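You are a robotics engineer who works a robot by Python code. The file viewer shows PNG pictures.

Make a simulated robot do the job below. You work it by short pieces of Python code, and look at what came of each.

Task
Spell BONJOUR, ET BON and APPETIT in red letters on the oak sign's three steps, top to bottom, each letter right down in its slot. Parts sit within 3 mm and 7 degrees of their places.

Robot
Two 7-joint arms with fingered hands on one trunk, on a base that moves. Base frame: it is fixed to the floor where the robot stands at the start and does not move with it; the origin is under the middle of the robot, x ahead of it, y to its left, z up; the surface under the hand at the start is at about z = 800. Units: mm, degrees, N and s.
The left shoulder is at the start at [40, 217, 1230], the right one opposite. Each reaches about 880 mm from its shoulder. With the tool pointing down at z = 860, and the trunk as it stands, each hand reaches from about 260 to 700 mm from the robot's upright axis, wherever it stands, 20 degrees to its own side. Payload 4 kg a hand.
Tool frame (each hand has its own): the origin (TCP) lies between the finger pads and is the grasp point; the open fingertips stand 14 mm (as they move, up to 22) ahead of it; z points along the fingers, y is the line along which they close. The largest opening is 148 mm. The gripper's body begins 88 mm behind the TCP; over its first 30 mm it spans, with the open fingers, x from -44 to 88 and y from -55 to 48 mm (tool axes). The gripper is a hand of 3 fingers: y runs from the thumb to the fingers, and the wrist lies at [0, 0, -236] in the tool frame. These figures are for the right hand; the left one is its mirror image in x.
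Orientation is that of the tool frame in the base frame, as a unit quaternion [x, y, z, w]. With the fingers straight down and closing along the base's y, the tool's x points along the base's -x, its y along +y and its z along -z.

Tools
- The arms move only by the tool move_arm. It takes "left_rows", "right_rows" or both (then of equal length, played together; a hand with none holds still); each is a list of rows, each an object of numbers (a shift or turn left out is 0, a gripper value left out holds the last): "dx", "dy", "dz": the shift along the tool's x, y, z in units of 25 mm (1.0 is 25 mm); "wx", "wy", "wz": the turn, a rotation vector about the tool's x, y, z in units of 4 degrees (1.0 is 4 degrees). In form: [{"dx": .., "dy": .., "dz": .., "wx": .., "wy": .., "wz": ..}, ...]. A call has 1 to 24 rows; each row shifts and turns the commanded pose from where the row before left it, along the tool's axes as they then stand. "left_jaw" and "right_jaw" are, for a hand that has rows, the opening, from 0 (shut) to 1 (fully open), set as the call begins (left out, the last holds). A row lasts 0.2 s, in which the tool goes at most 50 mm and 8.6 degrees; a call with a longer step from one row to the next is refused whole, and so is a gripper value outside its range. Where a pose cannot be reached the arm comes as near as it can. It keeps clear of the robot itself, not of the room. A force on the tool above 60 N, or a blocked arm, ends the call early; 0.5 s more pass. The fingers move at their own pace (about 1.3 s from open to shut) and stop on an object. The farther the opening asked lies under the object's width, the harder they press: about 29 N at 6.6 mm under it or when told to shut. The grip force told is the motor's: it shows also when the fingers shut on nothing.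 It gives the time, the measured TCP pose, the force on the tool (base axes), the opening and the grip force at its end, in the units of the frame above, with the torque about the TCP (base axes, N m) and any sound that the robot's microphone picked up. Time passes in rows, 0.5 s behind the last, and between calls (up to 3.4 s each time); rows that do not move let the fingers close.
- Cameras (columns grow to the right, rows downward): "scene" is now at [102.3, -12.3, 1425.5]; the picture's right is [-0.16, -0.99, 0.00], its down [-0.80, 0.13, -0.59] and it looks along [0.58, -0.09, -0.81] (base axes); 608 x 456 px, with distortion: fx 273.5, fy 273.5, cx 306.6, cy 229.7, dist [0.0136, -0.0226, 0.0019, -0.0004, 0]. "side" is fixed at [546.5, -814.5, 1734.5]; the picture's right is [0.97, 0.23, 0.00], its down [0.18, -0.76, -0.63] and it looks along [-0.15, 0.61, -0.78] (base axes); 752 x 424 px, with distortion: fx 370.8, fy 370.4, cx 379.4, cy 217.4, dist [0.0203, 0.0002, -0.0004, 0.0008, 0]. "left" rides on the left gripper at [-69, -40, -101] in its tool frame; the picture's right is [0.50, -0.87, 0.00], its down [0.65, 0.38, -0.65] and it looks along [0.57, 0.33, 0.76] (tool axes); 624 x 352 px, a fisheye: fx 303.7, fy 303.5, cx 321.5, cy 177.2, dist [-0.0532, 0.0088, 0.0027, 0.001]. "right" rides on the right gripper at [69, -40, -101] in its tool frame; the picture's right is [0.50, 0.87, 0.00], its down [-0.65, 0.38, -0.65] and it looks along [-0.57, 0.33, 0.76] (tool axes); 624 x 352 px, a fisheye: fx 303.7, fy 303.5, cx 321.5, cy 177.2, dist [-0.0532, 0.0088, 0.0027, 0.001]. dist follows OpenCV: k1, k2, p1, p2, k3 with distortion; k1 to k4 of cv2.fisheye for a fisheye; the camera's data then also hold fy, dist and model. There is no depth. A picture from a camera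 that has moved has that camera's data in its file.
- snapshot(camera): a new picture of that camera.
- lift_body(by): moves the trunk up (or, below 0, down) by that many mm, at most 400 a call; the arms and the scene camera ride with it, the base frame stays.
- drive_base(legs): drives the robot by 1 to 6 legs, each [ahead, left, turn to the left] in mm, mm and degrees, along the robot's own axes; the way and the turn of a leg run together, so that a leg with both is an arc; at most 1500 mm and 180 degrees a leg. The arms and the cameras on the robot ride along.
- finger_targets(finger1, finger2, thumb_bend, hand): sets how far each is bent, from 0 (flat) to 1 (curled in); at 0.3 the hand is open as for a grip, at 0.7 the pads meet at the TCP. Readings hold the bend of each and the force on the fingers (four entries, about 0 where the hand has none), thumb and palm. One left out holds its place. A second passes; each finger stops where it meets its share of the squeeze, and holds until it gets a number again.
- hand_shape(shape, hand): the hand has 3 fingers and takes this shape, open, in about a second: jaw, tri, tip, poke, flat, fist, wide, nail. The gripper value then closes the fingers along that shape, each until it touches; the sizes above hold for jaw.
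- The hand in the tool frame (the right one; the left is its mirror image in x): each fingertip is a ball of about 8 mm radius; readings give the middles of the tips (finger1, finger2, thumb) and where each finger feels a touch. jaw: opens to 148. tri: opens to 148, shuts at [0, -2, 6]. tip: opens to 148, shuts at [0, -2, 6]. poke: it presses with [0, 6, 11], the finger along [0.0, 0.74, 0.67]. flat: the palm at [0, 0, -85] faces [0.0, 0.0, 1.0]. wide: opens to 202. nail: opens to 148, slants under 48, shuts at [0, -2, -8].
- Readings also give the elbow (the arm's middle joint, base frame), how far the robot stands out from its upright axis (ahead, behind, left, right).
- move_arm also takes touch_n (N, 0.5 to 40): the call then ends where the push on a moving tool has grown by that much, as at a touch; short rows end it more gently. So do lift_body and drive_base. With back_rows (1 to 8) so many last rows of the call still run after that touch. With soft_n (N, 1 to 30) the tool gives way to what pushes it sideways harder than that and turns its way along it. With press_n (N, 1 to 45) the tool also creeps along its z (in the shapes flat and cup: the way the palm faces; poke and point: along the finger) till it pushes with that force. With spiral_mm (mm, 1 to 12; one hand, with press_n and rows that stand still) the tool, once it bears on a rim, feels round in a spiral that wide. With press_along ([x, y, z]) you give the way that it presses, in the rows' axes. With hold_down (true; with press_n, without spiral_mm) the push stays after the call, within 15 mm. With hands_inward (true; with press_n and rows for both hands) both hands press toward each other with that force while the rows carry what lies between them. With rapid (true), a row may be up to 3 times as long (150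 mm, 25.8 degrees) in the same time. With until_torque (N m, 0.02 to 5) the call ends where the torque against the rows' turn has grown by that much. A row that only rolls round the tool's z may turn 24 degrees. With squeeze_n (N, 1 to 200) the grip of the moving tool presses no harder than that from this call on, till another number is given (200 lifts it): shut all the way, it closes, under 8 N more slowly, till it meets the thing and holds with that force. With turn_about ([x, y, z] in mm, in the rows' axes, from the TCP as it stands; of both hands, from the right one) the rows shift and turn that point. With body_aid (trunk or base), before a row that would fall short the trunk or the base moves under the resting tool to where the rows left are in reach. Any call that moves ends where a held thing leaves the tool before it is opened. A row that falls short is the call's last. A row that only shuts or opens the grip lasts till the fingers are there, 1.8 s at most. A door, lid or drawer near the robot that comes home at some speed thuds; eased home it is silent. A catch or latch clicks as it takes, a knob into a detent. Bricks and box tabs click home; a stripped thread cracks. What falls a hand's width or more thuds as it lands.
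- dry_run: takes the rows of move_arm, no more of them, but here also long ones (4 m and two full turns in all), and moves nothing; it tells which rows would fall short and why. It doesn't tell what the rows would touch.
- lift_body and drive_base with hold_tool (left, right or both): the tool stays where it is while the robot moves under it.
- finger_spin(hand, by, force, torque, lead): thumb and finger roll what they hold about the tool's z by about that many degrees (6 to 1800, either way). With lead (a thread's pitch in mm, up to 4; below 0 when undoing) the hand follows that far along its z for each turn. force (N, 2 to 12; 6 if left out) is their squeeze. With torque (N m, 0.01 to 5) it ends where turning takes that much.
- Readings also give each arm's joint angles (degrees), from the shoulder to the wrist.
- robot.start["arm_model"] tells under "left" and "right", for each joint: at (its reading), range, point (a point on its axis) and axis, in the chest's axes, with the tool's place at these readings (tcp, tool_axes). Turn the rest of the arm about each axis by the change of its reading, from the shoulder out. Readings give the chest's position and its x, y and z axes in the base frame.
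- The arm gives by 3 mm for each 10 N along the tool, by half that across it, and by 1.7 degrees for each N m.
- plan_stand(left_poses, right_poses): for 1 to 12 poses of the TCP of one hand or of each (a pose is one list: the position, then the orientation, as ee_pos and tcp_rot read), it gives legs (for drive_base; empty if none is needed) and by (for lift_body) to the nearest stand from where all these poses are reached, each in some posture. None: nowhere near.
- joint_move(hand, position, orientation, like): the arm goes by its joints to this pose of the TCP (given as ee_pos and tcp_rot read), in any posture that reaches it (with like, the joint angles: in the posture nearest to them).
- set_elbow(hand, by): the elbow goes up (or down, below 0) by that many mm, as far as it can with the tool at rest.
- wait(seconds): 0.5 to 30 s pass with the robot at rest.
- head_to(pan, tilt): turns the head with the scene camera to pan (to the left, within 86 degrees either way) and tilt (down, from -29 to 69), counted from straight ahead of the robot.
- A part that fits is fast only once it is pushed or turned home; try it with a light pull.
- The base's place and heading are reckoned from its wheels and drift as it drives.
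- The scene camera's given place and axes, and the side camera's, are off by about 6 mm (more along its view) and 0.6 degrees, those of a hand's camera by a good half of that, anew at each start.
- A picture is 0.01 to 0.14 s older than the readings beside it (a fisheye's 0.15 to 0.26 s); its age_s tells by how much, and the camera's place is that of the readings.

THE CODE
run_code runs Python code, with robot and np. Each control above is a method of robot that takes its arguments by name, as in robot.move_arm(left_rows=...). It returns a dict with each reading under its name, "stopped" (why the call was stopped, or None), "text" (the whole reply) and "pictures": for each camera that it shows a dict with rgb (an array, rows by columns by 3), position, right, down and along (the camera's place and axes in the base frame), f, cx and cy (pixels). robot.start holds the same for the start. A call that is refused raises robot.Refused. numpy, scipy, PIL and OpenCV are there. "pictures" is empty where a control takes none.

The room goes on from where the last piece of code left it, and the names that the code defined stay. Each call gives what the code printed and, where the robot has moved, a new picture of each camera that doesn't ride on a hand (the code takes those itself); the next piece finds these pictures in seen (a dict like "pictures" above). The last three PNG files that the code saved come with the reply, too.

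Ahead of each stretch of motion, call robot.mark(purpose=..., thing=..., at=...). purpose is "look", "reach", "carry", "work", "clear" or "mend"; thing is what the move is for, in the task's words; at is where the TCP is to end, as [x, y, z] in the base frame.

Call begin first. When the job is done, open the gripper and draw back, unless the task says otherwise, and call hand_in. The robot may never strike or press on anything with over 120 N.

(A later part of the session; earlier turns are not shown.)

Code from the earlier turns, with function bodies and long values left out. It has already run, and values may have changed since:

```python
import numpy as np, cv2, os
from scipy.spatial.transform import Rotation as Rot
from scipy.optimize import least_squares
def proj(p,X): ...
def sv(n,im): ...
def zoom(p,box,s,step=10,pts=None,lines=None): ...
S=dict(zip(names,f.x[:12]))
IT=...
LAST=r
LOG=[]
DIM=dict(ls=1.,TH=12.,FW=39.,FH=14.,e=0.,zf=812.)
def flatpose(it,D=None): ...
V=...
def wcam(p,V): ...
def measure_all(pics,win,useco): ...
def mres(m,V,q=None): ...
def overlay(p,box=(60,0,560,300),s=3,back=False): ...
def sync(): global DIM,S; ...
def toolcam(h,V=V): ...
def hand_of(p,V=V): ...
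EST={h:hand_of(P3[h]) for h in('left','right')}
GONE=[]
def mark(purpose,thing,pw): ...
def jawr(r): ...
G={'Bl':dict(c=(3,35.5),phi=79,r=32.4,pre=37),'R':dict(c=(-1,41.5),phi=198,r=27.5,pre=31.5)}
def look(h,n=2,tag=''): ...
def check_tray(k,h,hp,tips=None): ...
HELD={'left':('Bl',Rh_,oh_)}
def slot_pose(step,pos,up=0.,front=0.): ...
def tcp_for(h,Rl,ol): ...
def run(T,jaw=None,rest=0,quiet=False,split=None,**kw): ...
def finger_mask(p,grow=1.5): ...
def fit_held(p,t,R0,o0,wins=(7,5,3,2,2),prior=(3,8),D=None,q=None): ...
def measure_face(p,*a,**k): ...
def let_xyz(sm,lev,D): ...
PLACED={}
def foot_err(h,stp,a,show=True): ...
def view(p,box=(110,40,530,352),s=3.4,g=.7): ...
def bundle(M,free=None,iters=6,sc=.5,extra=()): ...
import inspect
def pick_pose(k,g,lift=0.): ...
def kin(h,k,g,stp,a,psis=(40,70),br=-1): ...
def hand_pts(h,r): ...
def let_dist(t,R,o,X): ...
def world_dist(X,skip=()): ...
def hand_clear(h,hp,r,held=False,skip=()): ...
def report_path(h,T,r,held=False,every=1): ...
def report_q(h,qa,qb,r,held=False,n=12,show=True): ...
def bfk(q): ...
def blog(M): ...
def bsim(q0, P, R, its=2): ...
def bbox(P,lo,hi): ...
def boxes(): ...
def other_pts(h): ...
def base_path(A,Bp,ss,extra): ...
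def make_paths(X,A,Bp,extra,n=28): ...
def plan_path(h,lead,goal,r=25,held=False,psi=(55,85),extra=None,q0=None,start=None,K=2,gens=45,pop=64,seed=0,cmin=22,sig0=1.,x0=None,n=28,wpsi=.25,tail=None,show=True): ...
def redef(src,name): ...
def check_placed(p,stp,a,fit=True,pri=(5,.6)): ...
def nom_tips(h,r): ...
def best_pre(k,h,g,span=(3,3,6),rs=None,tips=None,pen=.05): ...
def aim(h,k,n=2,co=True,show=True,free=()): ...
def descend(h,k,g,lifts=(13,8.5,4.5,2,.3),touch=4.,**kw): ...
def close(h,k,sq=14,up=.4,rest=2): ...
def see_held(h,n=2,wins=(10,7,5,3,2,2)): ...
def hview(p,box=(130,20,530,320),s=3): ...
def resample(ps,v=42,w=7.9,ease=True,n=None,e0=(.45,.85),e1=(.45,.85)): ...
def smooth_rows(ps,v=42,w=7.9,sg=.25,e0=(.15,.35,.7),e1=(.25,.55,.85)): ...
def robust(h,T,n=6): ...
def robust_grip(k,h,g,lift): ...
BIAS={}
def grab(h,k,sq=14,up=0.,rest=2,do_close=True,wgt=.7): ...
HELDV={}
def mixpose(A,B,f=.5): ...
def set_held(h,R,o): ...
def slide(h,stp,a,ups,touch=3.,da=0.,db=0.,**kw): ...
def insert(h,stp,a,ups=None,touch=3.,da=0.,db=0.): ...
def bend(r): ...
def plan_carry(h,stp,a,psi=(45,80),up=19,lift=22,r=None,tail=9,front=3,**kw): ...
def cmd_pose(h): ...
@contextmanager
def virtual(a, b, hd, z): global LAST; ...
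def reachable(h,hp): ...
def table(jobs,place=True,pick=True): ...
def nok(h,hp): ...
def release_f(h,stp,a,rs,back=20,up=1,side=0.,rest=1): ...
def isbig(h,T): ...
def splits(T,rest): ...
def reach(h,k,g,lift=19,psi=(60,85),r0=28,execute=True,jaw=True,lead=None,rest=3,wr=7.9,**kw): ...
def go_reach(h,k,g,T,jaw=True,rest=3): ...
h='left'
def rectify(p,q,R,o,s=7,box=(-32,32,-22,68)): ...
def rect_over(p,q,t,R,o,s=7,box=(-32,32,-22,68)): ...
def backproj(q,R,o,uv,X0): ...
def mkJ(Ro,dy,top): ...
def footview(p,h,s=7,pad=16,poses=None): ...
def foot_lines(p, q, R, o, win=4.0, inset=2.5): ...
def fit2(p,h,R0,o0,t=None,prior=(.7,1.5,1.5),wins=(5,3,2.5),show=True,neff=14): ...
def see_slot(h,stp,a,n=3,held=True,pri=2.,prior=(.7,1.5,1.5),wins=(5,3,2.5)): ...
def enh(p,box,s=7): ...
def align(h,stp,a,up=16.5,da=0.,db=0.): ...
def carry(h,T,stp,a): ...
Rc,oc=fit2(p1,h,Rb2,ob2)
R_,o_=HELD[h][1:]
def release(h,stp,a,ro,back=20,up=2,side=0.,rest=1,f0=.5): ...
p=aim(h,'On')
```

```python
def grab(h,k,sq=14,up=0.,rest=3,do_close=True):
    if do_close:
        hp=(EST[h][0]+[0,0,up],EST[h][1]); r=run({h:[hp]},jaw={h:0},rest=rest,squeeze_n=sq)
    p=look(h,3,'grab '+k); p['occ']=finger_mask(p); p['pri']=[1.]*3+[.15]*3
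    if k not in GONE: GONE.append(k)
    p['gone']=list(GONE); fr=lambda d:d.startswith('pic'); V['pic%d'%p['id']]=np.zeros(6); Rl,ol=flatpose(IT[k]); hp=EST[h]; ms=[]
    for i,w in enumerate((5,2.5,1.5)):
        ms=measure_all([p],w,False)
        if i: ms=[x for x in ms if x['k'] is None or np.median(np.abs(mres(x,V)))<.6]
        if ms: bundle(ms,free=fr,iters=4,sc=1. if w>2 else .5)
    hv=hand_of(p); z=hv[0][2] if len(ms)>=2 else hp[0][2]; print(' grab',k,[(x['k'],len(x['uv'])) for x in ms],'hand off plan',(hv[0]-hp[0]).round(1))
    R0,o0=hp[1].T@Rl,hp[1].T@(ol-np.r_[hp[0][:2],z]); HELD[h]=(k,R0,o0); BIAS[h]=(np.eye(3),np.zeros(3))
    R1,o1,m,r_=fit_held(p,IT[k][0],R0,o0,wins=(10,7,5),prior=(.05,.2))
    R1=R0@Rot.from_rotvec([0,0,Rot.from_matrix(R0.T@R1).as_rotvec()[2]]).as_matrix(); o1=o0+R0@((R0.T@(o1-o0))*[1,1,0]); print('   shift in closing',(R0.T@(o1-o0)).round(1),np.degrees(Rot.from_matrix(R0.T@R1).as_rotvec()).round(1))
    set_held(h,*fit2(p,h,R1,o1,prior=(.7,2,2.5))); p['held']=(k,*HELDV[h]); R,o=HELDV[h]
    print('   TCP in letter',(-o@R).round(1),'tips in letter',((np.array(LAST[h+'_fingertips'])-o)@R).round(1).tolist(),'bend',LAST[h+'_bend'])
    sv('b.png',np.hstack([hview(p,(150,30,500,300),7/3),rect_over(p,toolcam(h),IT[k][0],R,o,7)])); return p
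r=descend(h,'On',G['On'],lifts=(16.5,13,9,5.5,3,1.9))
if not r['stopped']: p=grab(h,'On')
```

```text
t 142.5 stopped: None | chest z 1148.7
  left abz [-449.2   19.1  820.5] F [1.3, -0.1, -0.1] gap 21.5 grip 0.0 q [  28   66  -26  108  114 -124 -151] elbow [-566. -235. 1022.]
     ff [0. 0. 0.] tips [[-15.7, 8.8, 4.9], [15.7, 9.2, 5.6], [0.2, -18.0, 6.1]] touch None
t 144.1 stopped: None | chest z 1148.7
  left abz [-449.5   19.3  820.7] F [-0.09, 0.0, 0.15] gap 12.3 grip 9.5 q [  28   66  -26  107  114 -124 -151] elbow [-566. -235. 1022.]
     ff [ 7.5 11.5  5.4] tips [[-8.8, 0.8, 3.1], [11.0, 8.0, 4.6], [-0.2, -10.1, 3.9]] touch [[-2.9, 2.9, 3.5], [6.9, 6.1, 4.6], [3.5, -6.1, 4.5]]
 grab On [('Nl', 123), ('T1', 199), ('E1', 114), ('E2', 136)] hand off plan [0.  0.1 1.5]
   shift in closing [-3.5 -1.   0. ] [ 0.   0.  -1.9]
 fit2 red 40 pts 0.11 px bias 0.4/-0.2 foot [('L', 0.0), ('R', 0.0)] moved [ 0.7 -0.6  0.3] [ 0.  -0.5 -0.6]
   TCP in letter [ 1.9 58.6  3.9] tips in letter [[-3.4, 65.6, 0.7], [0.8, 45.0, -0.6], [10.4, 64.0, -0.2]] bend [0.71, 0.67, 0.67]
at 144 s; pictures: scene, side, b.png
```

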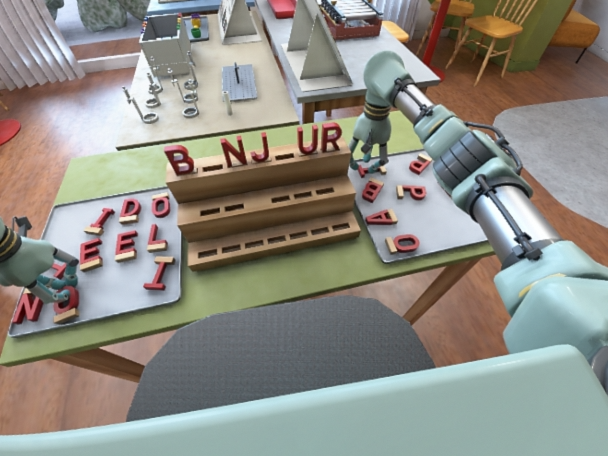

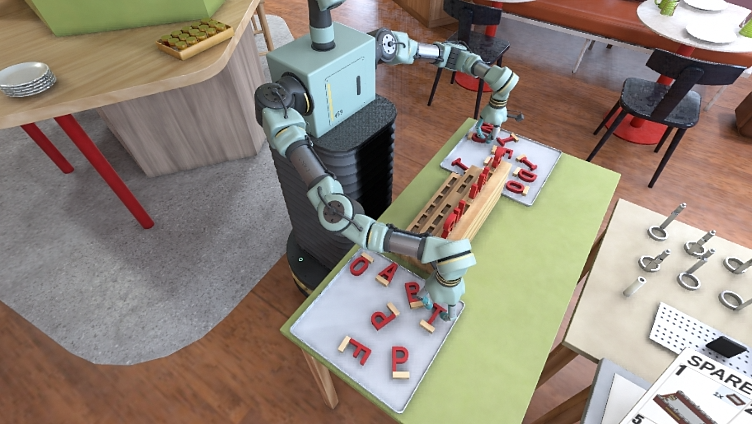

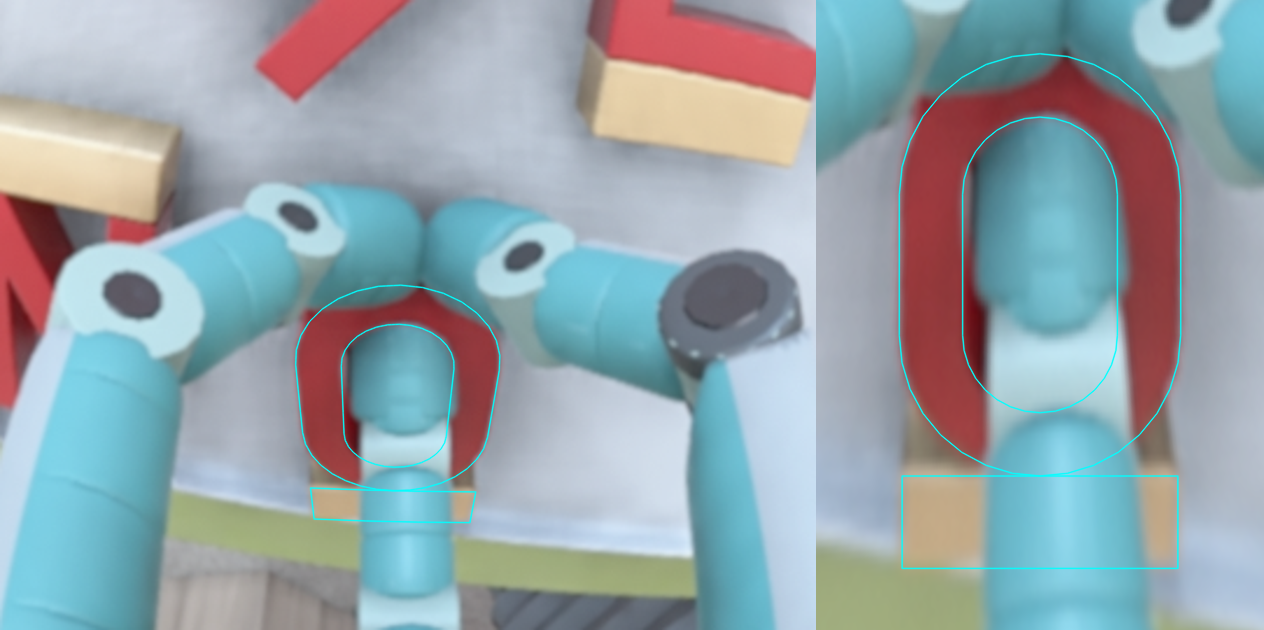

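```python
Rw,ow=EST[h][1]@HELDV[h][0],EST[h][0]+[0,0,1.5]+EST[h][1]@HELDV[h][1]; V['it_On']=np.array([ow[0],ow[1],np.degrees(np.arctan2(Rw[1,0],Rw[0,0]))]); sync(); GONE.remove('On'); del HELD[h]
EST[h]=(EST[h][0]+[0,0,1.5],EST[h][1]); G['On']['c']=(.3,57.3); G['On']['phi']=31
mark('mend','letter O',pick_pose('On',G['On'],.3)[0])
r=run({h:[EST[h],pick_pose('On',G['On'],2.6),pick_pose('On',G['On'],1.7)]},jaw={h:jawr(16.5)})
def grab2(h,k,dz=(0,-.5,-1.1,-1.4),sq=14,rest=2):
    s0=EST[h]; run({h:[(s0[0]+[0,0,d],s0[1]) for d in dz]},jaw={h:0},rest=rest,squeeze_n=sq); return grab(h,k,do_close=False)
p=grab2(h,'On')
```

```text
t 145.5 stopped: None | chest z 1148.7
  left abz [-451.4   16.   819.5] F [-0.2, -0.3, 0.1] gap 16.6 grip 0.0 q [  28   66  -26  108  114 -124 -152] elbow [-571. -235. 1022.]
     ff [0.2 0.4 0.3] tips [[-10.6, 2.1, 3.5], [14.8, 8.9, 5.2], [0.1, -13.2, 3.6]] touch [None, [8.5, 4.4, 4.9], None]
t 146.8 stopped: None | chest z 1148.7
  left abz [-452.2   16.3  818.1] F [0.15, -0.4, 0.53] gap 9.2 grip 13.7 q [  28   66  -26  108  114 -124 -152] elbow [-568. -237. 1021.]
     ff [10.7 14.2 10.9] tips [[-8.2, 1.6, 3.8], [11.5, 7.8, 5.9], [0.4, -8.8, 4.7]] touch [[-3.2, 0.8, 4.1], [8.4, 7.0, 5.8], [0.8, -3.4, 3.9]]
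 grab On [('Nl', 123), ('T1', 199), ('E1', 114), ('E2', 131)] hand off plan [ 0.  -0.2  0.7]
   shift in closing [ 1.3 -1.4  0. ] [0. 0. 4.]
 fit2 red 42 pts 0.09 px bias 0.3/-0.2 foot [('L', 0.1), ('R', 0.0)] moved [ 0.3 -0.3  0. ] [-0.1 -0.7 -0.7]
   TCP in letter [ 3.2 59.4  1.9] tips in letter [[-1.9, 65.9, -1.9], [1.5, 45.5, -3.9], [11.2, 63.0, -2.9]] bend [0.71, 0.67, 0.68]
at 147 s; pictures: scene, side, b.png
```

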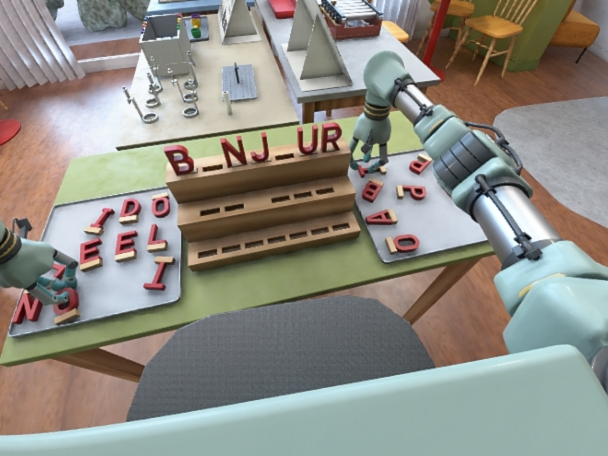

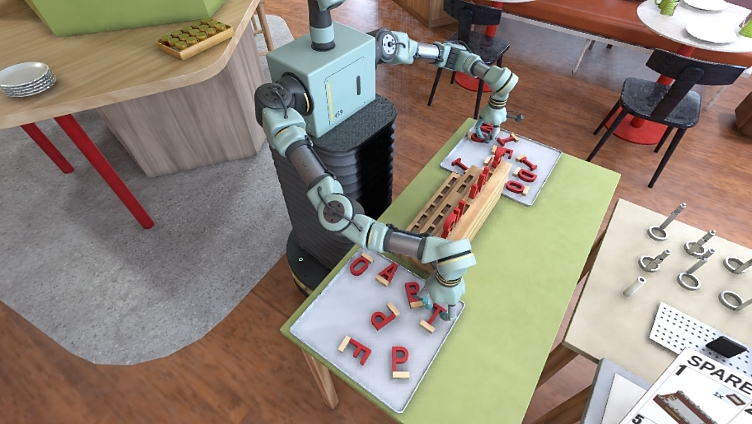

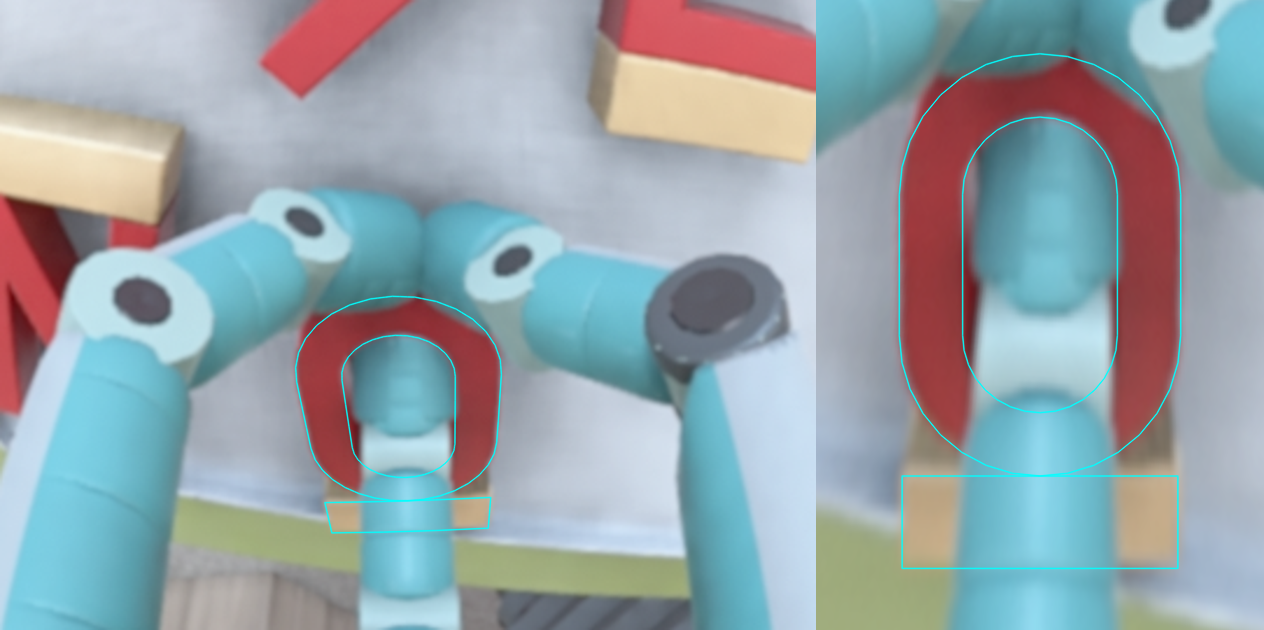

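```python
redef(inspect.getsource(foot_lines).replace("inset=2.5","inset=1.5").replace("(12 if n==40 else 7)","(8 if n==40 else 7)"),'foot_lines')
p['occ']=finger_mask(p); set_held(h,*fit2(p,h,*HELDV[h],prior=(.7,1.5,1.5)))
T=plan_carry(h,2,1,psi=(66,85),up=18.5,wr=10.,tail=9,front=12,gens=90); robust(h,T,2)
```

```text
fit2 red 42 pts 0.17 px bias 0.6/0.2 foot [('top', -0.1), ('top', -0.1), ('L', 0.1), ('R', 0.1)] moved [0.6 0.  0.1] [-0.  -0.2 -0.8]
cost 24.0 {'rows': 13.6, 'len': 8.2, 'joints': 2.1, 'bend': 0.2} psi 66 extra 0 q [  63    1  -83  115   32 -149 -109] x [  8 -31  78   0  -4 -16  -7  20  11  -5  -2  -1  20 -15  -8   4   3   0]
0 [-451   17  824] z [-0.01  0.   -1.  ] [  28   67  -26  108  115 -124 -151] psi 73 arm (174, 58) hand (4.5, 'table') err 0
3 [-387   30  862] z [ 0.02  0.15 -0.99] [  34   64  -28  120  114 -126 -144] psi 68 arm (170, 95) hand (31.4, 'table') err 0
6 [-280   51  911] z [ 0.13  0.34 -0.93] [  44   54  -33  130  111 -129 -136] psi 60 arm (150, 89) hand (51.3, 'T1') err 0
9 [-175   74  963] z [ 0.25  0.54 -0.8 ] [  52   41  -37  136  102 -132 -127] psi 53 arm (119, 49) hand (28.9, 'sign') err 1
12 [ -65   90 1007] z [ 0.21  0.84 -0.49] [  54   21  -54  141   72 -148 -117] psi 51 arm (62, 66) hand (26.7, '@Nr') err 1
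15 [  41   97 1048] z [ 0.08  0.99 -0.08] [  61    4  -80  124   37 -151 -113] psi 63 arm (23, 60) hand (16.2, 'sign') err 1
18 [  54  132 1039] z [-0.01  1.   -0.02] [  65    3  -85  113   31 -145 -108] psi 69 arm (26, 37) hand (4.9, 'sign') err 1
min clearance (4.9, 'sign') rows 19 min margin [94. 25. 62.  3. 47. 13. 21.] max step 14.0
    [  66    3  -85  111   31 -144 -109] psi 69 max step 13.0 max q7 150.0
    [  64    3  -85  113   30 -144 -110] psi 68 max step 14.0 max q7 151.0
at 147 s; pictures: scene, side
```

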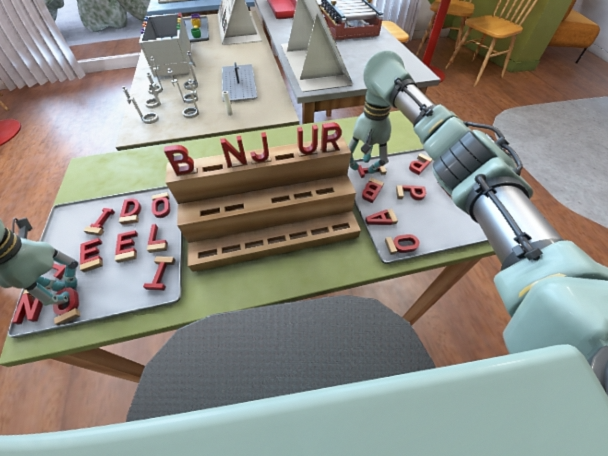

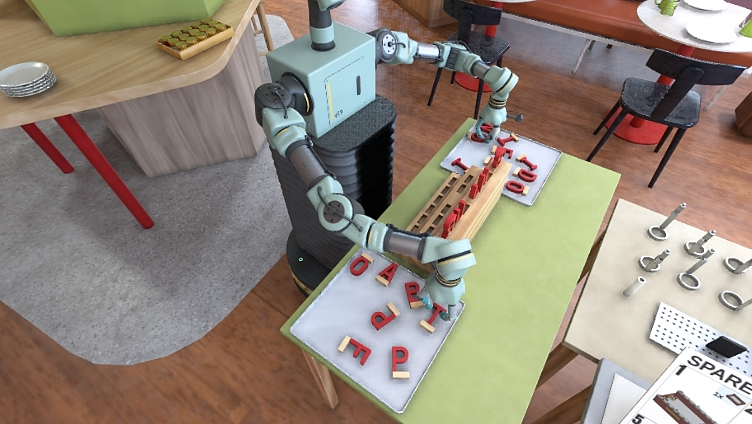

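```python
src=inspect.getsource(fit2).replace("show=True,neff=14):","show=True,neff=14,anchor=None):").replace("(R0.T@((on+Rn@ctr)-(o0+R0@ctr)))[2]/prior[0]","((-on@Rn)[2]-nz)/prior[0]").replace("if 'occ' not in p:","nz=(-o0@R0)[2] if anchor is None else anchor\n    if 'occ' not in p:")
redef(src,'fit2'); ANCH={}
redef(inspect.getsource(see_slot).replace("prior=prior,wins=wins)","prior=prior,wins=wins,anchor=ANCH[h])"),'see_slot')
redef(inspect.getsource(grab).replace("set_held(h,*fit2(p,h,R1,o1,prior=(.7,2,2.5)));","set_held(h,*fit2(p,h,R1,o1,prior=(.7,2,2.5))); ANCH[h]=.5*((-o1@R1)[2]+(-HELDV[h][1]@HELDV[h][0])[2]);"),'grab')
ANCH[h]=1.55; set_held(h,*fit2(p,h,*HELDV[h],anchor=ANCH[h]))
p=carry(h,T,2,1)
```

```text
fit2 red 43 pts 0.15 px bias 0.5/0.2 foot [('bot', 0.2), ('bot', -0.2), ('top', 0.1), ('top', -0.3), ('L', 0.1), ('R', 0.1)] moved [ 0.2  0.2 -0.1] [0.  0.1 0.1]
t 152.7 stopped: None | chest z 1147.3
  left abz [  53.6  131.3 1038.6] F [-0.01, -0.02, -0.29] gap 9.1 grip 13.7 q [  64    3  -84  114   30 -145 -110] elbow [-207.  -36.  990.]
     ff [11.6 17.4  9.4] tips [[-7.3, 1.8, 4.6], [13.0, 8.5, 5.1], [-0.1, -7.9, 3.6]] touch [[-2.5, 3.4, 4.9], [9.5, 5.0, 5.3], [1.7, -4.2, 4.0]]
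 fit2 red 43 pts 0.24 px bias 0.6/0.5 foot [('bot', 0.6), ('bot', -0.5), ('top', 0.0), ('top', -0.4), ('R', 0.1)] moved [ 3.4 -3.1  4.7] [ 4.  -1.3 -3.4]
 sign 58 pts 0.09 px pic [ 1.3  1.7  0.7  0.1 -0.  -0.1] sd [0.7 0.6 0.8] off plan [ 0.9 -1.6 -1.7]
    foot bottom vs slot mouth (a,b,z) [6.6 2.6 3.1] tilt about a,b,z [ 3.7 -4.8 -3.1]
at 153 s; pictures: scene, side, b.png, a.png
```

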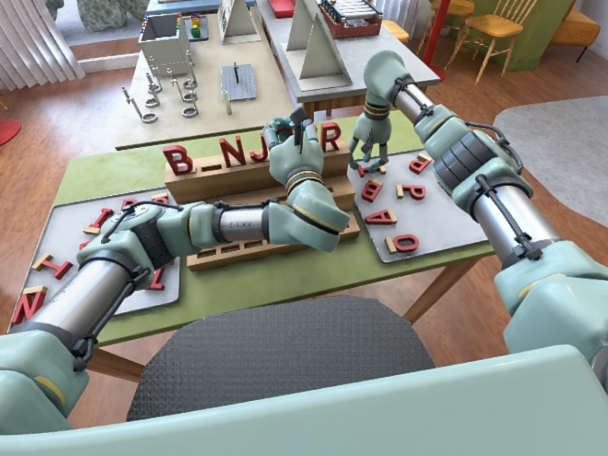

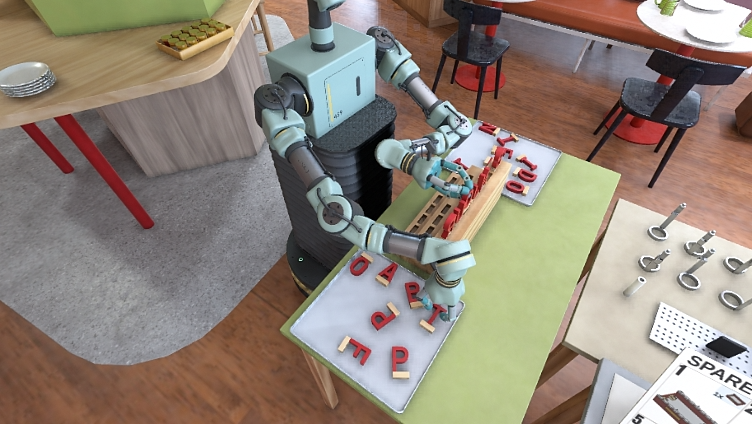

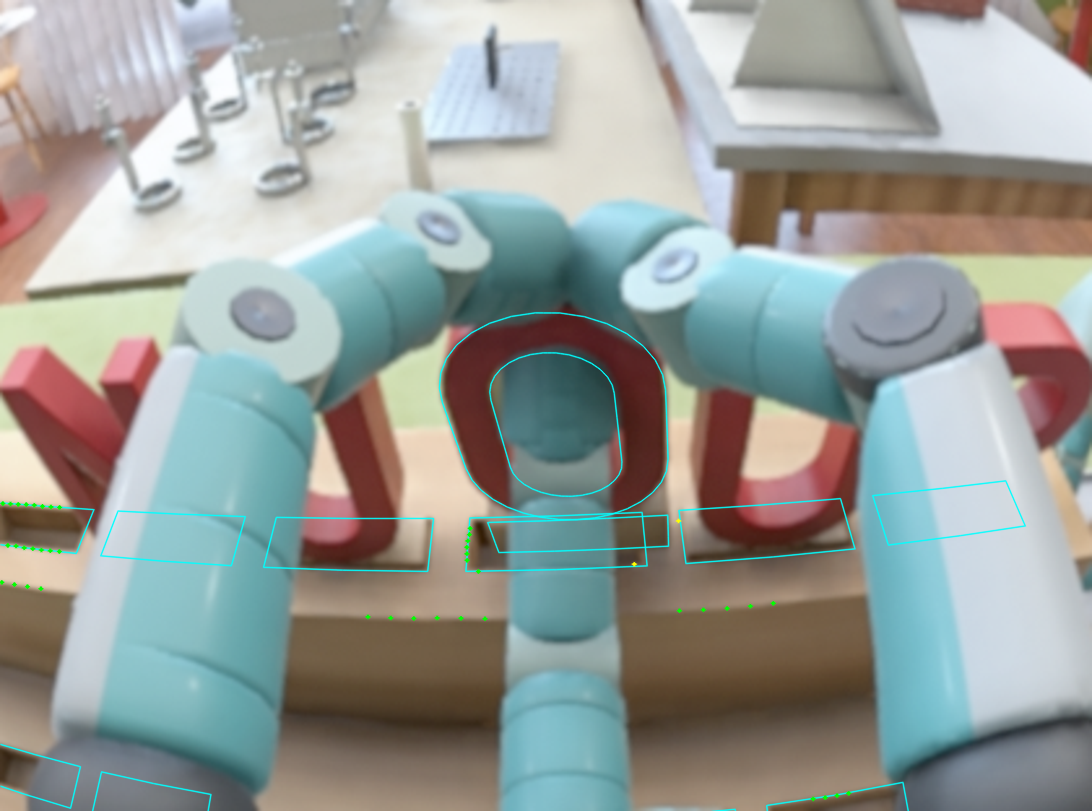

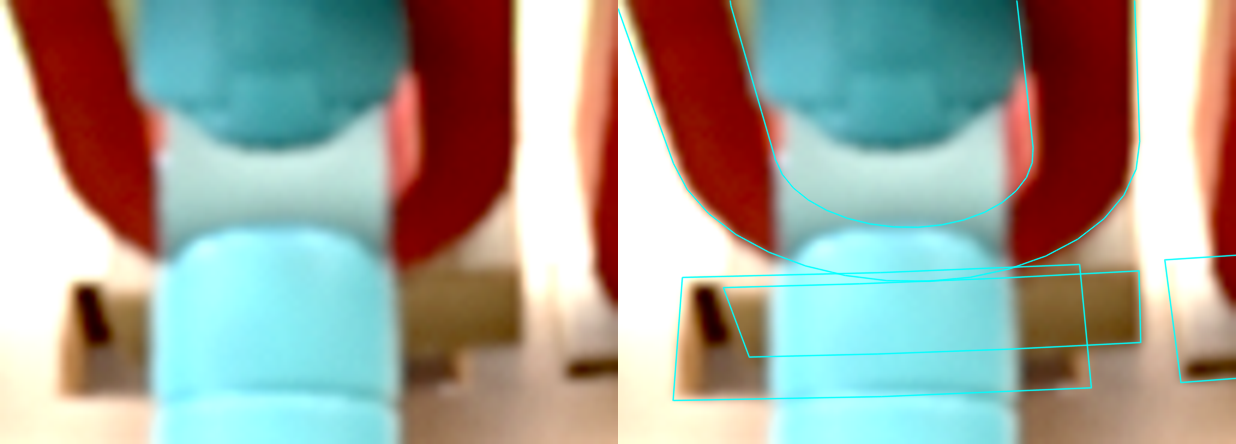

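```python
p['occ']=finger_mask(p); set_held(h,*fit2(p,h,*HELDV[h],prior=(.7,4,4),wins=(3,2.5),anchor=ANCH[h])); foot_err(h,2,1)
p=align(h,2,1,up=17); sv('b.png',view(p,s=2.6))
```

```text
fit2 red 40 pts 0.22 px bias 0.7/0.5 foot [('bot', 0.7), ('bot', -0.5), ('top', 0.1), ('top', -0.4), ('R', -0.0)] moved [ 0.2 -1.1  0. ] [-0.1  0.3 -0.2]
    foot bottom vs slot mouth (a,b,z) [6.7 2.8 3.4] tilt about a,b,z [ 3.9 -4.8 -4.2]
t 154.4 stopped: None | chest z 1147.3
  left abz [  54.7  134.8 1040.7] F [0.0, -0.11, 0.0] gap 9.0 grip 14.1 q [  61   -1  -78  110   34 -151 -115] elbow [-187.  -47.  979.]
     ff [10.7 17.2  9.6] tips [[-7.7, 2.5, 4.4], [12.1, 7.9, 5.4], [-0.1, -7.9, 3.6]] touch [[-2.0, 3.1, 3.9], [8.7, 5.7, 4.4], [1.9, -4.3, 4.7]]
 fit2 red 43 pts 0.38 px bias 0.4/1.0 foot [('bot', 0.6), ('bot', -2.9), ('top', -0.2), ('top', 0.3), ('R', -0.7)] moved [-1.5  1.9  0.8] [0.2 0.3 1.3]
 sign 54 pts 0.09 px pic [ 0.3  2.2  1.5  0.1 -0.1 -0. ] sd [2.  0.4 0.9] off plan [-1.2  0.7  0. ]
    foot bottom vs slot mouth (a,b,z) [-1.1 -1.2  4. ] tilt about a,b,z [-1.7 -0.8  2.1]
at 154 s; pictures: scene, side, a.png, b.png
```

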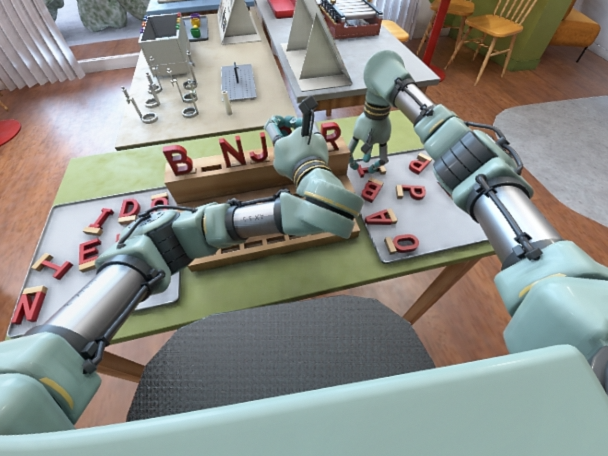

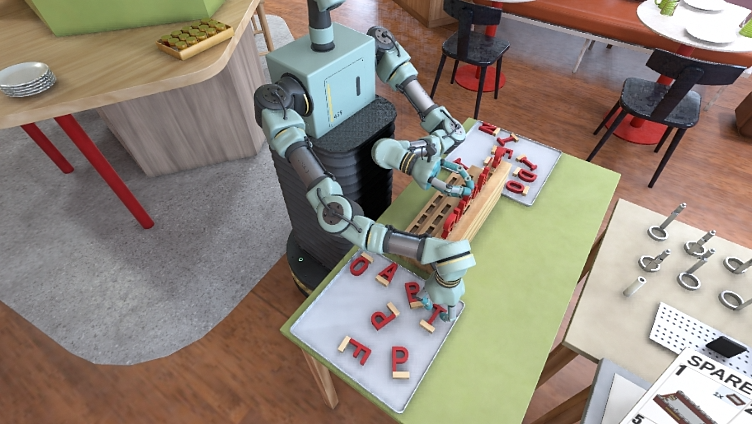

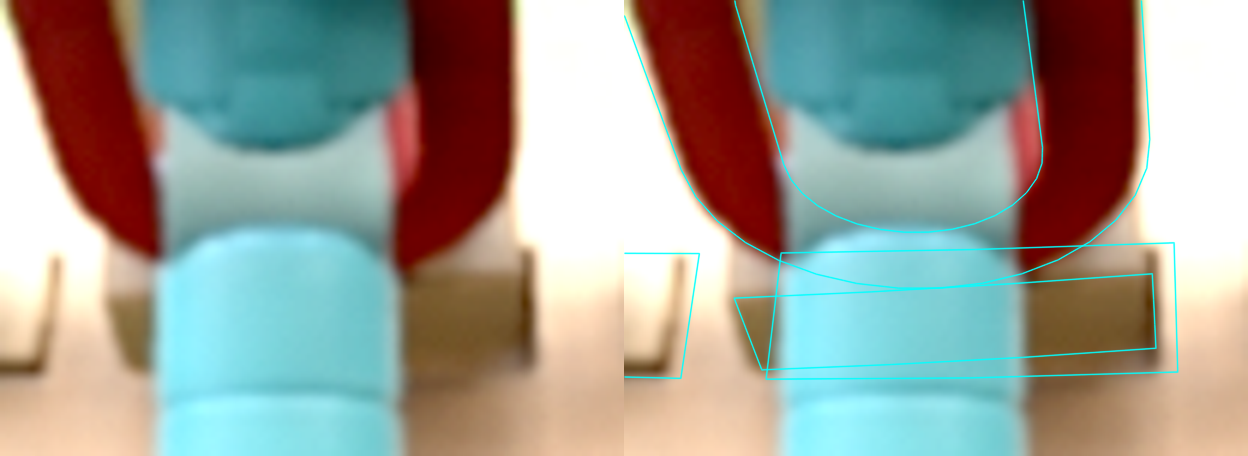

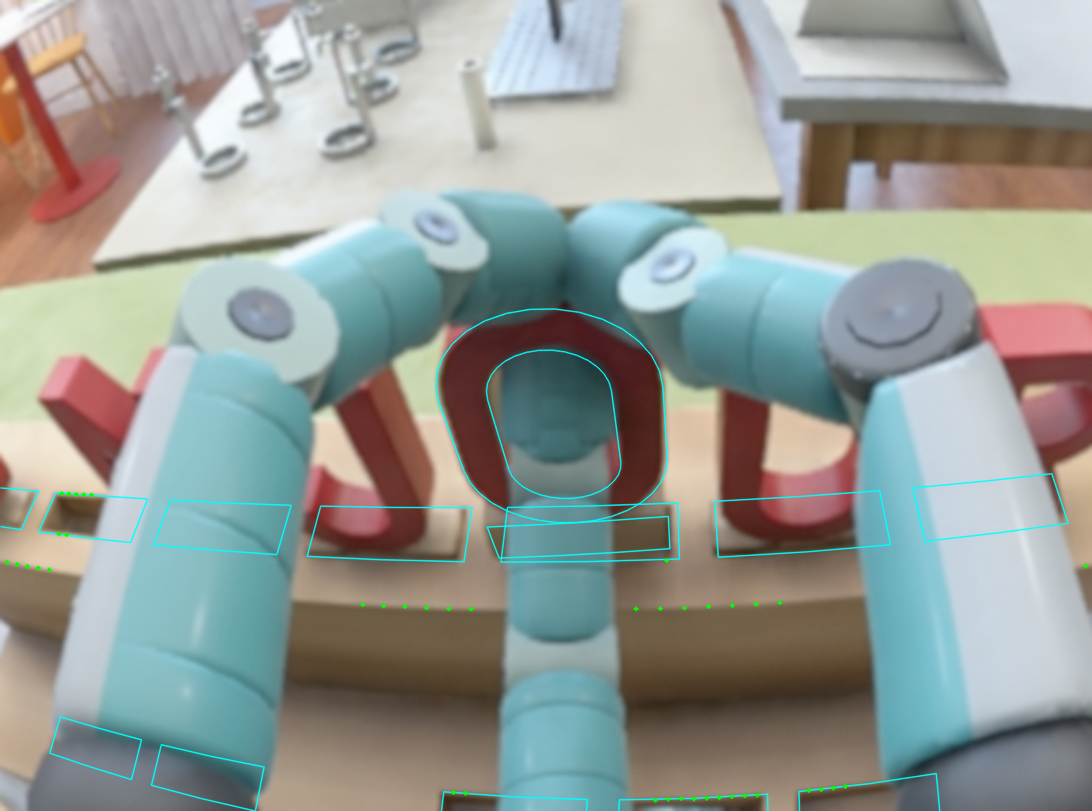

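```python
pa_,pb_=[x for x in LOG if x.get('tag')=='slot'][-2:]; q=toolcam(h); R0,o0=HELDV[h]
for x in(pa_,pb_): x['occ']=finger_mask(x,.3)
Fa=foot_lines(pa_,q,*pa_['held'][1:3],3); Fb=foot_lines(pb_,q,*pa_['held'][1:3],3); print([(f[0],f[1][:2].round(),f[2].round(1)) for f in Fa],'\n',[(f[0],f[1][:2].round(),f[2].round(1)) for f in Fb])
def fit3(ms,F,h,R0,o0,nz,prior=(.7,4,4),neff=8):
    q=toolcam(h); Xl=np.vstack([let_xyz(m['sm'],m['lev'],DIM)[m['sm'][:,4]==0] for m in ms]); uv=np.vstack([m['uv'][m['sm'][:,4]==0] for m in ms]); nv=np.vstack([m['nv'][m['sm'][:,4]==0] for m in ms])
    Xf,uf,nf=[np.array([f[i] for f in F]) for i in(1,2,3)]; wr=np.sqrt(neff/len(uv))/.35; sq=lambda r,c:np.sign(r)*c*np.sqrt(np.log1p((r/c)**2))
    def f(x):
        Rn=R0@Rot.from_rotvec(np.radians(x[3:6])).as_matrix(); on=o0+x[:3]
        return Rn,on,((proj(q,Xl@Rn.T+on)-uv)*nv).sum(1)+x[6],((proj(q,Xf@Rn.T+on)-uf)*nf).sum(1)+x[7]
    def g(x):
        Rn,on,r1,r2=f(x); return np.r_[sq(r1,.8)*wr,sq(r2,1.2)/.25,((-on@Rn)[2]-nz)/prior[0],x[3]/prior[1],x[4]/prior[2],x[6]/.6,x[7]/.4]
    s_=least_squares(g,np.zeros(8)); R,o,r1,r2=f(s_.x); print(len(r1),np.median(np.abs(r1)).round(2),s_.x.round(1),[(f_[0],round(float(r_),1)) for f_,r_ in zip(F,r2)],'TCP in letter',(-o@R).round(1)); return R,o
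ms=[measure_face(x,q,'O',*pa_['held'][1:3],2.5) for x in(pa_,pb_)]
F=[f for f in Fa if f[0]!='L']+[f for f in Fb if f[0] in('L','top')]
EST[h]=(hand_of(pb_)[0]+[.9,0,0],hand_of(pb_)[1])
for ne in(3,8,20):
    set_held(h,*fit3(ms,F,h,R0,o0,ANCH[h],neff=ne)); foot_err(h,2,1)
set_held(h,*fit3(ms,F,h,R0,o0,ANCH[h],neff=6)); sv('a.png',np.vstack([footview(pa_,h,6),footview(pb_,h,6)]))
```

```text
[('bot', array([  9., -13.]), array([348.5, 250.1])), ('bot', array([ 18., -13.]), array([364.2, 250.6])), ('top', array([10.,  0.]), array([348.7, 238.2])), ('top', array([18.,  0.]), array([363.6, 236.9])), ('R', array([20., -6.]), array([366.9, 243.4]))] 
 [('bot', array([  9., -13.]), array([348.5, 251.1])), ('bot', array([ 18., -13.]), array([364.4, 254.6])), ('top', array([10.,  0.]), array([348.7, 238.3])), ('top', array([18.,  0.]), array([363.6, 237.6])), ('R', array([20., -6.]), array([368.5, 243.4]))]
120 0.59 [-0.4 -0.1  0.7  1.  -1.2 -0.6  0.5  0.2] [('bot', 0.6), ('bot', -0.6), ('top', 0.1), ('top', -0.5), ('R', -0.0), ('top', 0.2), ('top', 0.1)] TCP in letter [ 4.6 59.7  1.4]
    foot bottom vs slot mouth (a,b,z) [-0.3 -0.3  4.4] tilt about a,b,z [-0.7 -0.2  0.9]
120 0.58 [-0.3 -0.1  0.6  1.1 -0.5 -0.7  0.5  0.3] [('bot', 0.7), ('bot', -0.6), ('top', -0.0), ('top', -0.4), ('R', -0.0), ('top', 0.1), ('top', 0.2)] TCP in letter [ 4.5 59.8  1.3]
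    foot bottom vs slot mouth (a,b,z) [-0.4 -0.4  4.4] tilt about a,b,z [-0.6 -0.1  1.6]
120 0.53 [-0.3 -0.1  0.4  0.9  0.1 -0.7  0.4  0.3] [('bot', 0.9), ('bot', -0.5), ('top', -0.1), ('top', -0.4), ('R', -0.0), ('top', 0.0), ('top', 0.2)] TCP in letter [ 4.4 59.8  1.3]
    foot bottom vs slot mouth (a,b,z) [-0.5 -0.6  4.3] tilt about a,b,z [-0.8  0.   2.2]
120 0.59 [-0.3 -0.1  0.6  1.1 -0.7 -0.7  0.5  0.3] [('bot', 0.7), ('bot', -0.6), ('top', 0.0), ('top', -0.5), ('R', -0.0), ('top', 0.1), ('top', 0.2)] TCP in letter [ 4.5 59.8  1.3]
at 154 s; pictures: a.png
```

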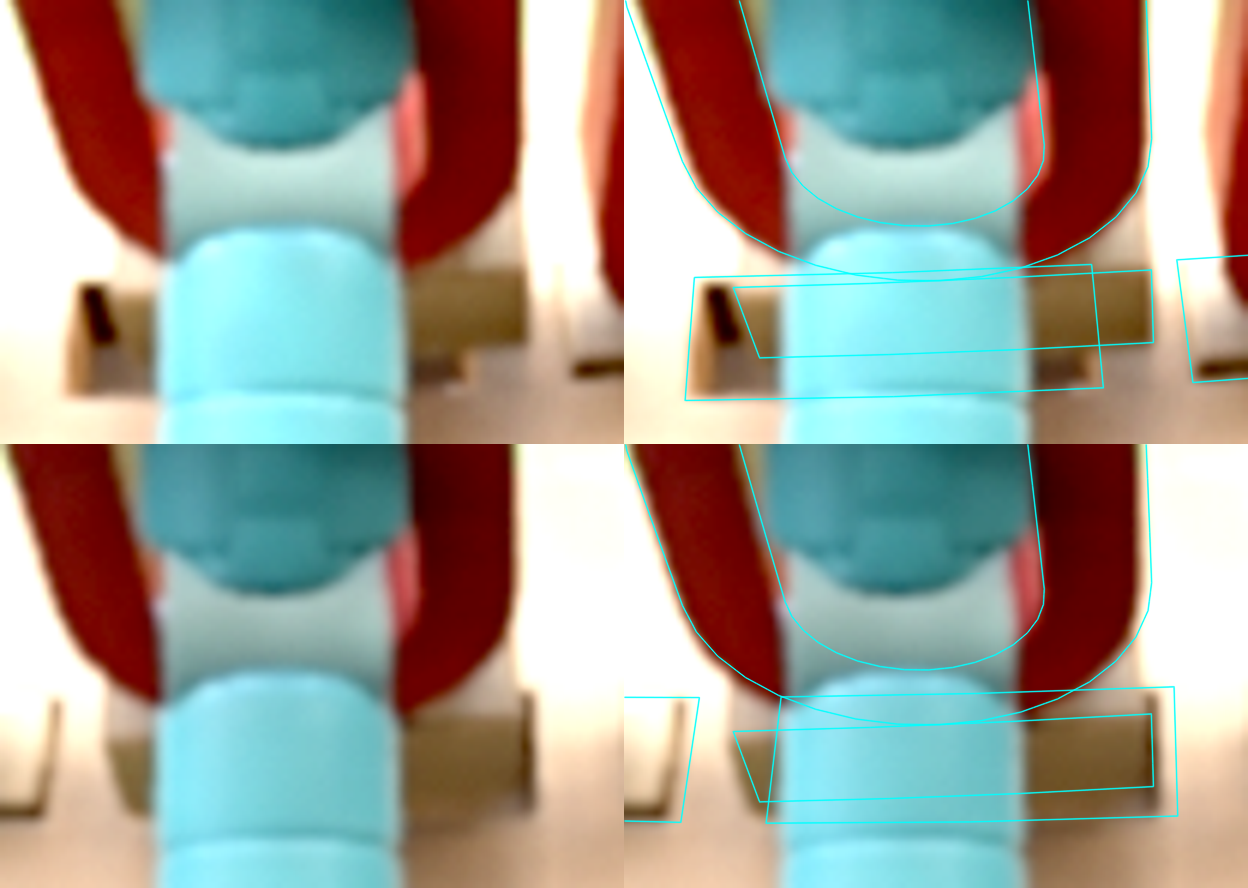

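```python
p2=look(h,8); V['pic%d'%p2['id']]=V['pic%d'%pb_['id']].copy()
def big(p,box,s=20,step=2,ref=None):
    E=dict(p,rgb=enh(p,ref or box)); return zoom(E,box,s,step)
sv('a.png',np.hstack([big(p2,(284,228,314,262),24,2,(280,215,380,265)),big(p2,(346,228,382,262),24,2,(280,215,380,265))]))
```

```text
at 154 s; pictures: a.png
```

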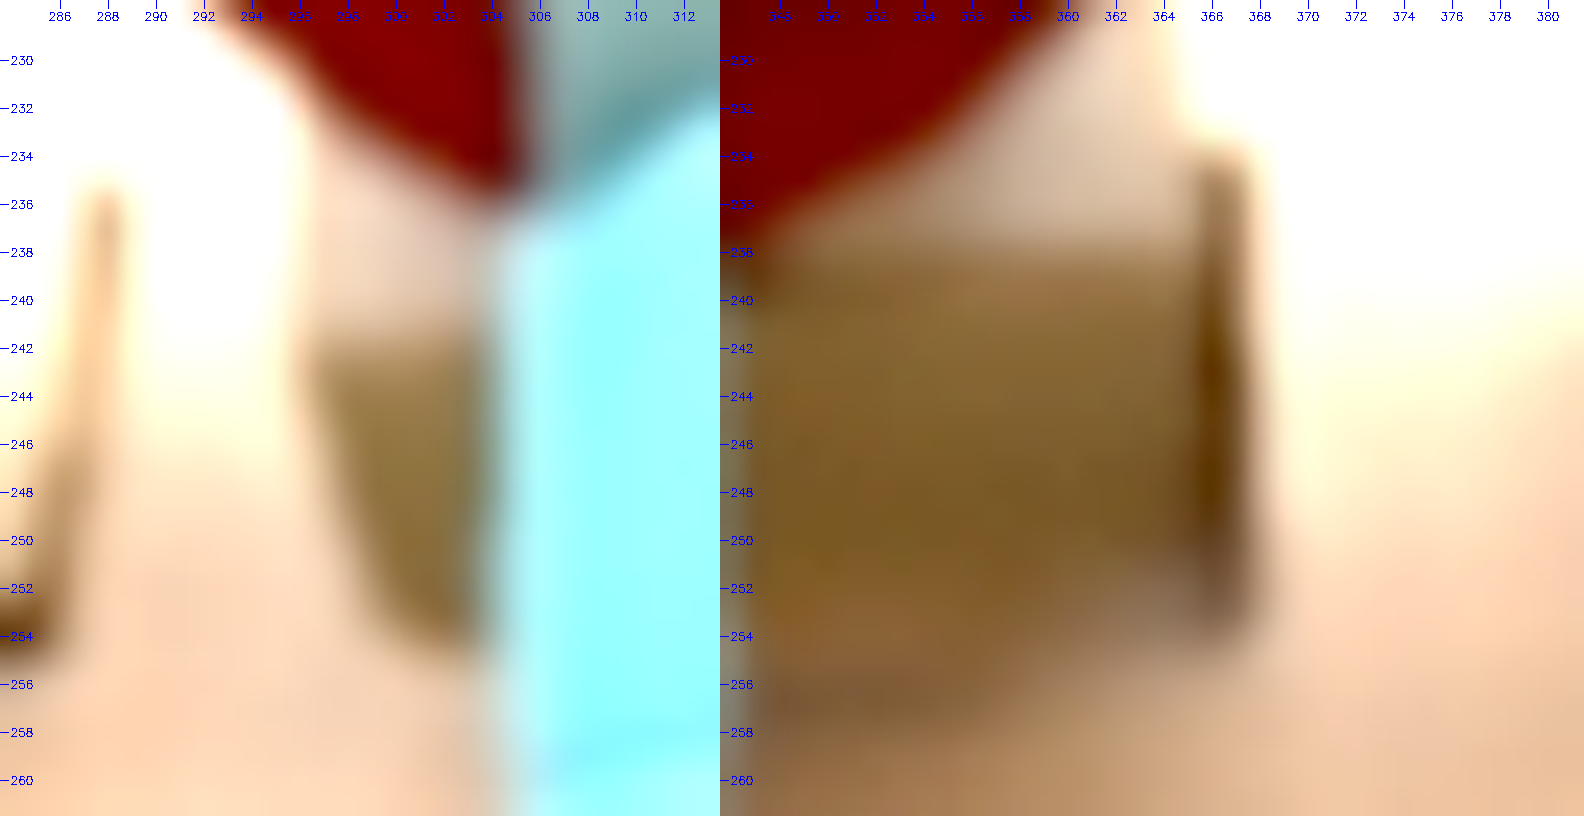

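```python
def manF(h,items):
    q=toolcam(h); R,o=HELDV[h]; F=[]; fw,fh=DIM['FW']/2,DIM['FH']
    for nm,uv in items:
        X=backproj(q,R,o,np.array([uv],float),np.zeros((1,2)))[0]; nn={'top':(0,1),'bot':(0,-1),'L':(-1,0),'R':(1,0)}[nm]
        Xl=np.array({'top':[X[0],0,0],'bot':[X[0],-fh,0],'L':[-fw,X[1],0],'R':[fw,X[1],0]}[nm]); u=proj(q,np.array([Xl,Xl+[-nn[1],nn[0],0],Xl+[*nn,0]])@R.T+o); tv=u[1]-u[0]; nv=np.array([tv[1],-tv[0]])/np.linalg.norm(tv); nv*=np.sign(nv@(u[2]-u[0]))
        F.append((nm,Xl,np.array(uv,float),nv,1))
    return F
def on_step(p,uv,stp): return backproj(wcam(p,V),np.eye(3),np.array([0,0,slot_pose(stp,0)[1][2]]),np.array(uv,float),np.tile([0.,stp*60+20],(len(uv),1)))
print(on_step(p2,[(367.6,234),(368.2,254.6),(288.8,235.3),(286.4,255.2)],2).round(1),'expected right edges',51+20.6,20.6,'b',120+S['sb']+np.array([1,-1])*S['sd']/2)
F=manF(h,[('top',(299,241.4)),('top',(363,237.5)),('L',(297.3,247.5)),('R',(365.4,244)),('bot',(362,250.9)),('bot',(302,254.3))])
p2['occ']=finger_mask(p2); ms=[measure_face(p2,toolcam(h),'O',*HELDV[h],2.5)]
for ne in(3,8): R2,o2=fit3(ms,F,h,*HELDV[h],ANCH[h],neff=ne)
set_held(h,R2,o2); foot_err(h,2,1)
```

```text
[[ 70.3 148. ]
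 [ 70.4 132.9]
 [ 19.5 148.2]
 [ 19.9 133.2]] expected right edges 71.6 20.6 b [148.66 132.91]
42 0.15 [ 0.1  0.8 -0.3 -1.   1.7 -0.7  0.4  0.3] [('top', -0.1), ('top', -0.2), ('L', 0.2), ('R', 0.2), ('bot', -0.1), ('bot', -0.2)] TCP in letter [ 4.4 60.2  2.2]
42 0.17 [ 0.   0.7 -0.4 -1.1  1.6 -0.6  0.5  0.3] [('top', -0.1), ('top', -0.3), ('L', 0.2), ('R', 0.3), ('bot', -0.0), ('bot', -0.2)] TCP in letter [ 4.4 60.1  2.2]
    foot bottom vs slot mouth (a,b,z) [-1.3 -1.   4. ] tilt about a,b,z [-1.7  0.5  2.9]
at 154 s; pictures: none, as the robot has not moved
```

```python
EST[h]=(hand_of(pb_)[0]+[1.05,0,0],hand_of(pb_)[1])
run({h:[tcp_for(h,*slot_pose(2,1,17.5)),tcp_for(h,*slot_pose(2,1,16))]},rest=3); plan_=EST[h]
p=see_slot(h,2,1,n=8,held=False); print('plan',plan_[0])
sv('a.png',np.hstack([big(p,(284,228,314,262),24,2,(280,215,380,265)),big(p,(346,228,382,262),24,2,(280,215,380,265))])); sv('b.png',footview(p,h,6))
```

```text
t 156.0 stopped: None | chest z 1147.3
  left abz [  55.3  134.1 1039.3] F [-0.05, -0.17, -0.04] gap 9.3 grip 14.3 q [  63    1  -82  113   33 -148 -114] elbow [-201.  -35.  989.]
     ff [11.3 17.5  8.8] tips [[-7.7, 2.5, 4.4], [12.1, 7.9, 5.4], [-0.1, -7.9, 3.6]] touch [[-2.8, 3.1, 3.8], [7.9, 6.2, 4.9], [1.7, -4.0, 4.2]]
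 sign 44 pts 0.09 px pic [ 0.3  1.8  1.6  0.1 -0.1  0. ] sd [2.  0.5 0.9] off plan [-1.1  0.1 -0.1]
    foot bottom vs slot mouth (a,b,z) [-1.4  0.3  2.7] tilt about a,b,z [0.1 0.2 0.1]
plan [  55.44  131.58 1036.8 ]
at 156 s; pictures: scene, side, a.png, b.png
```

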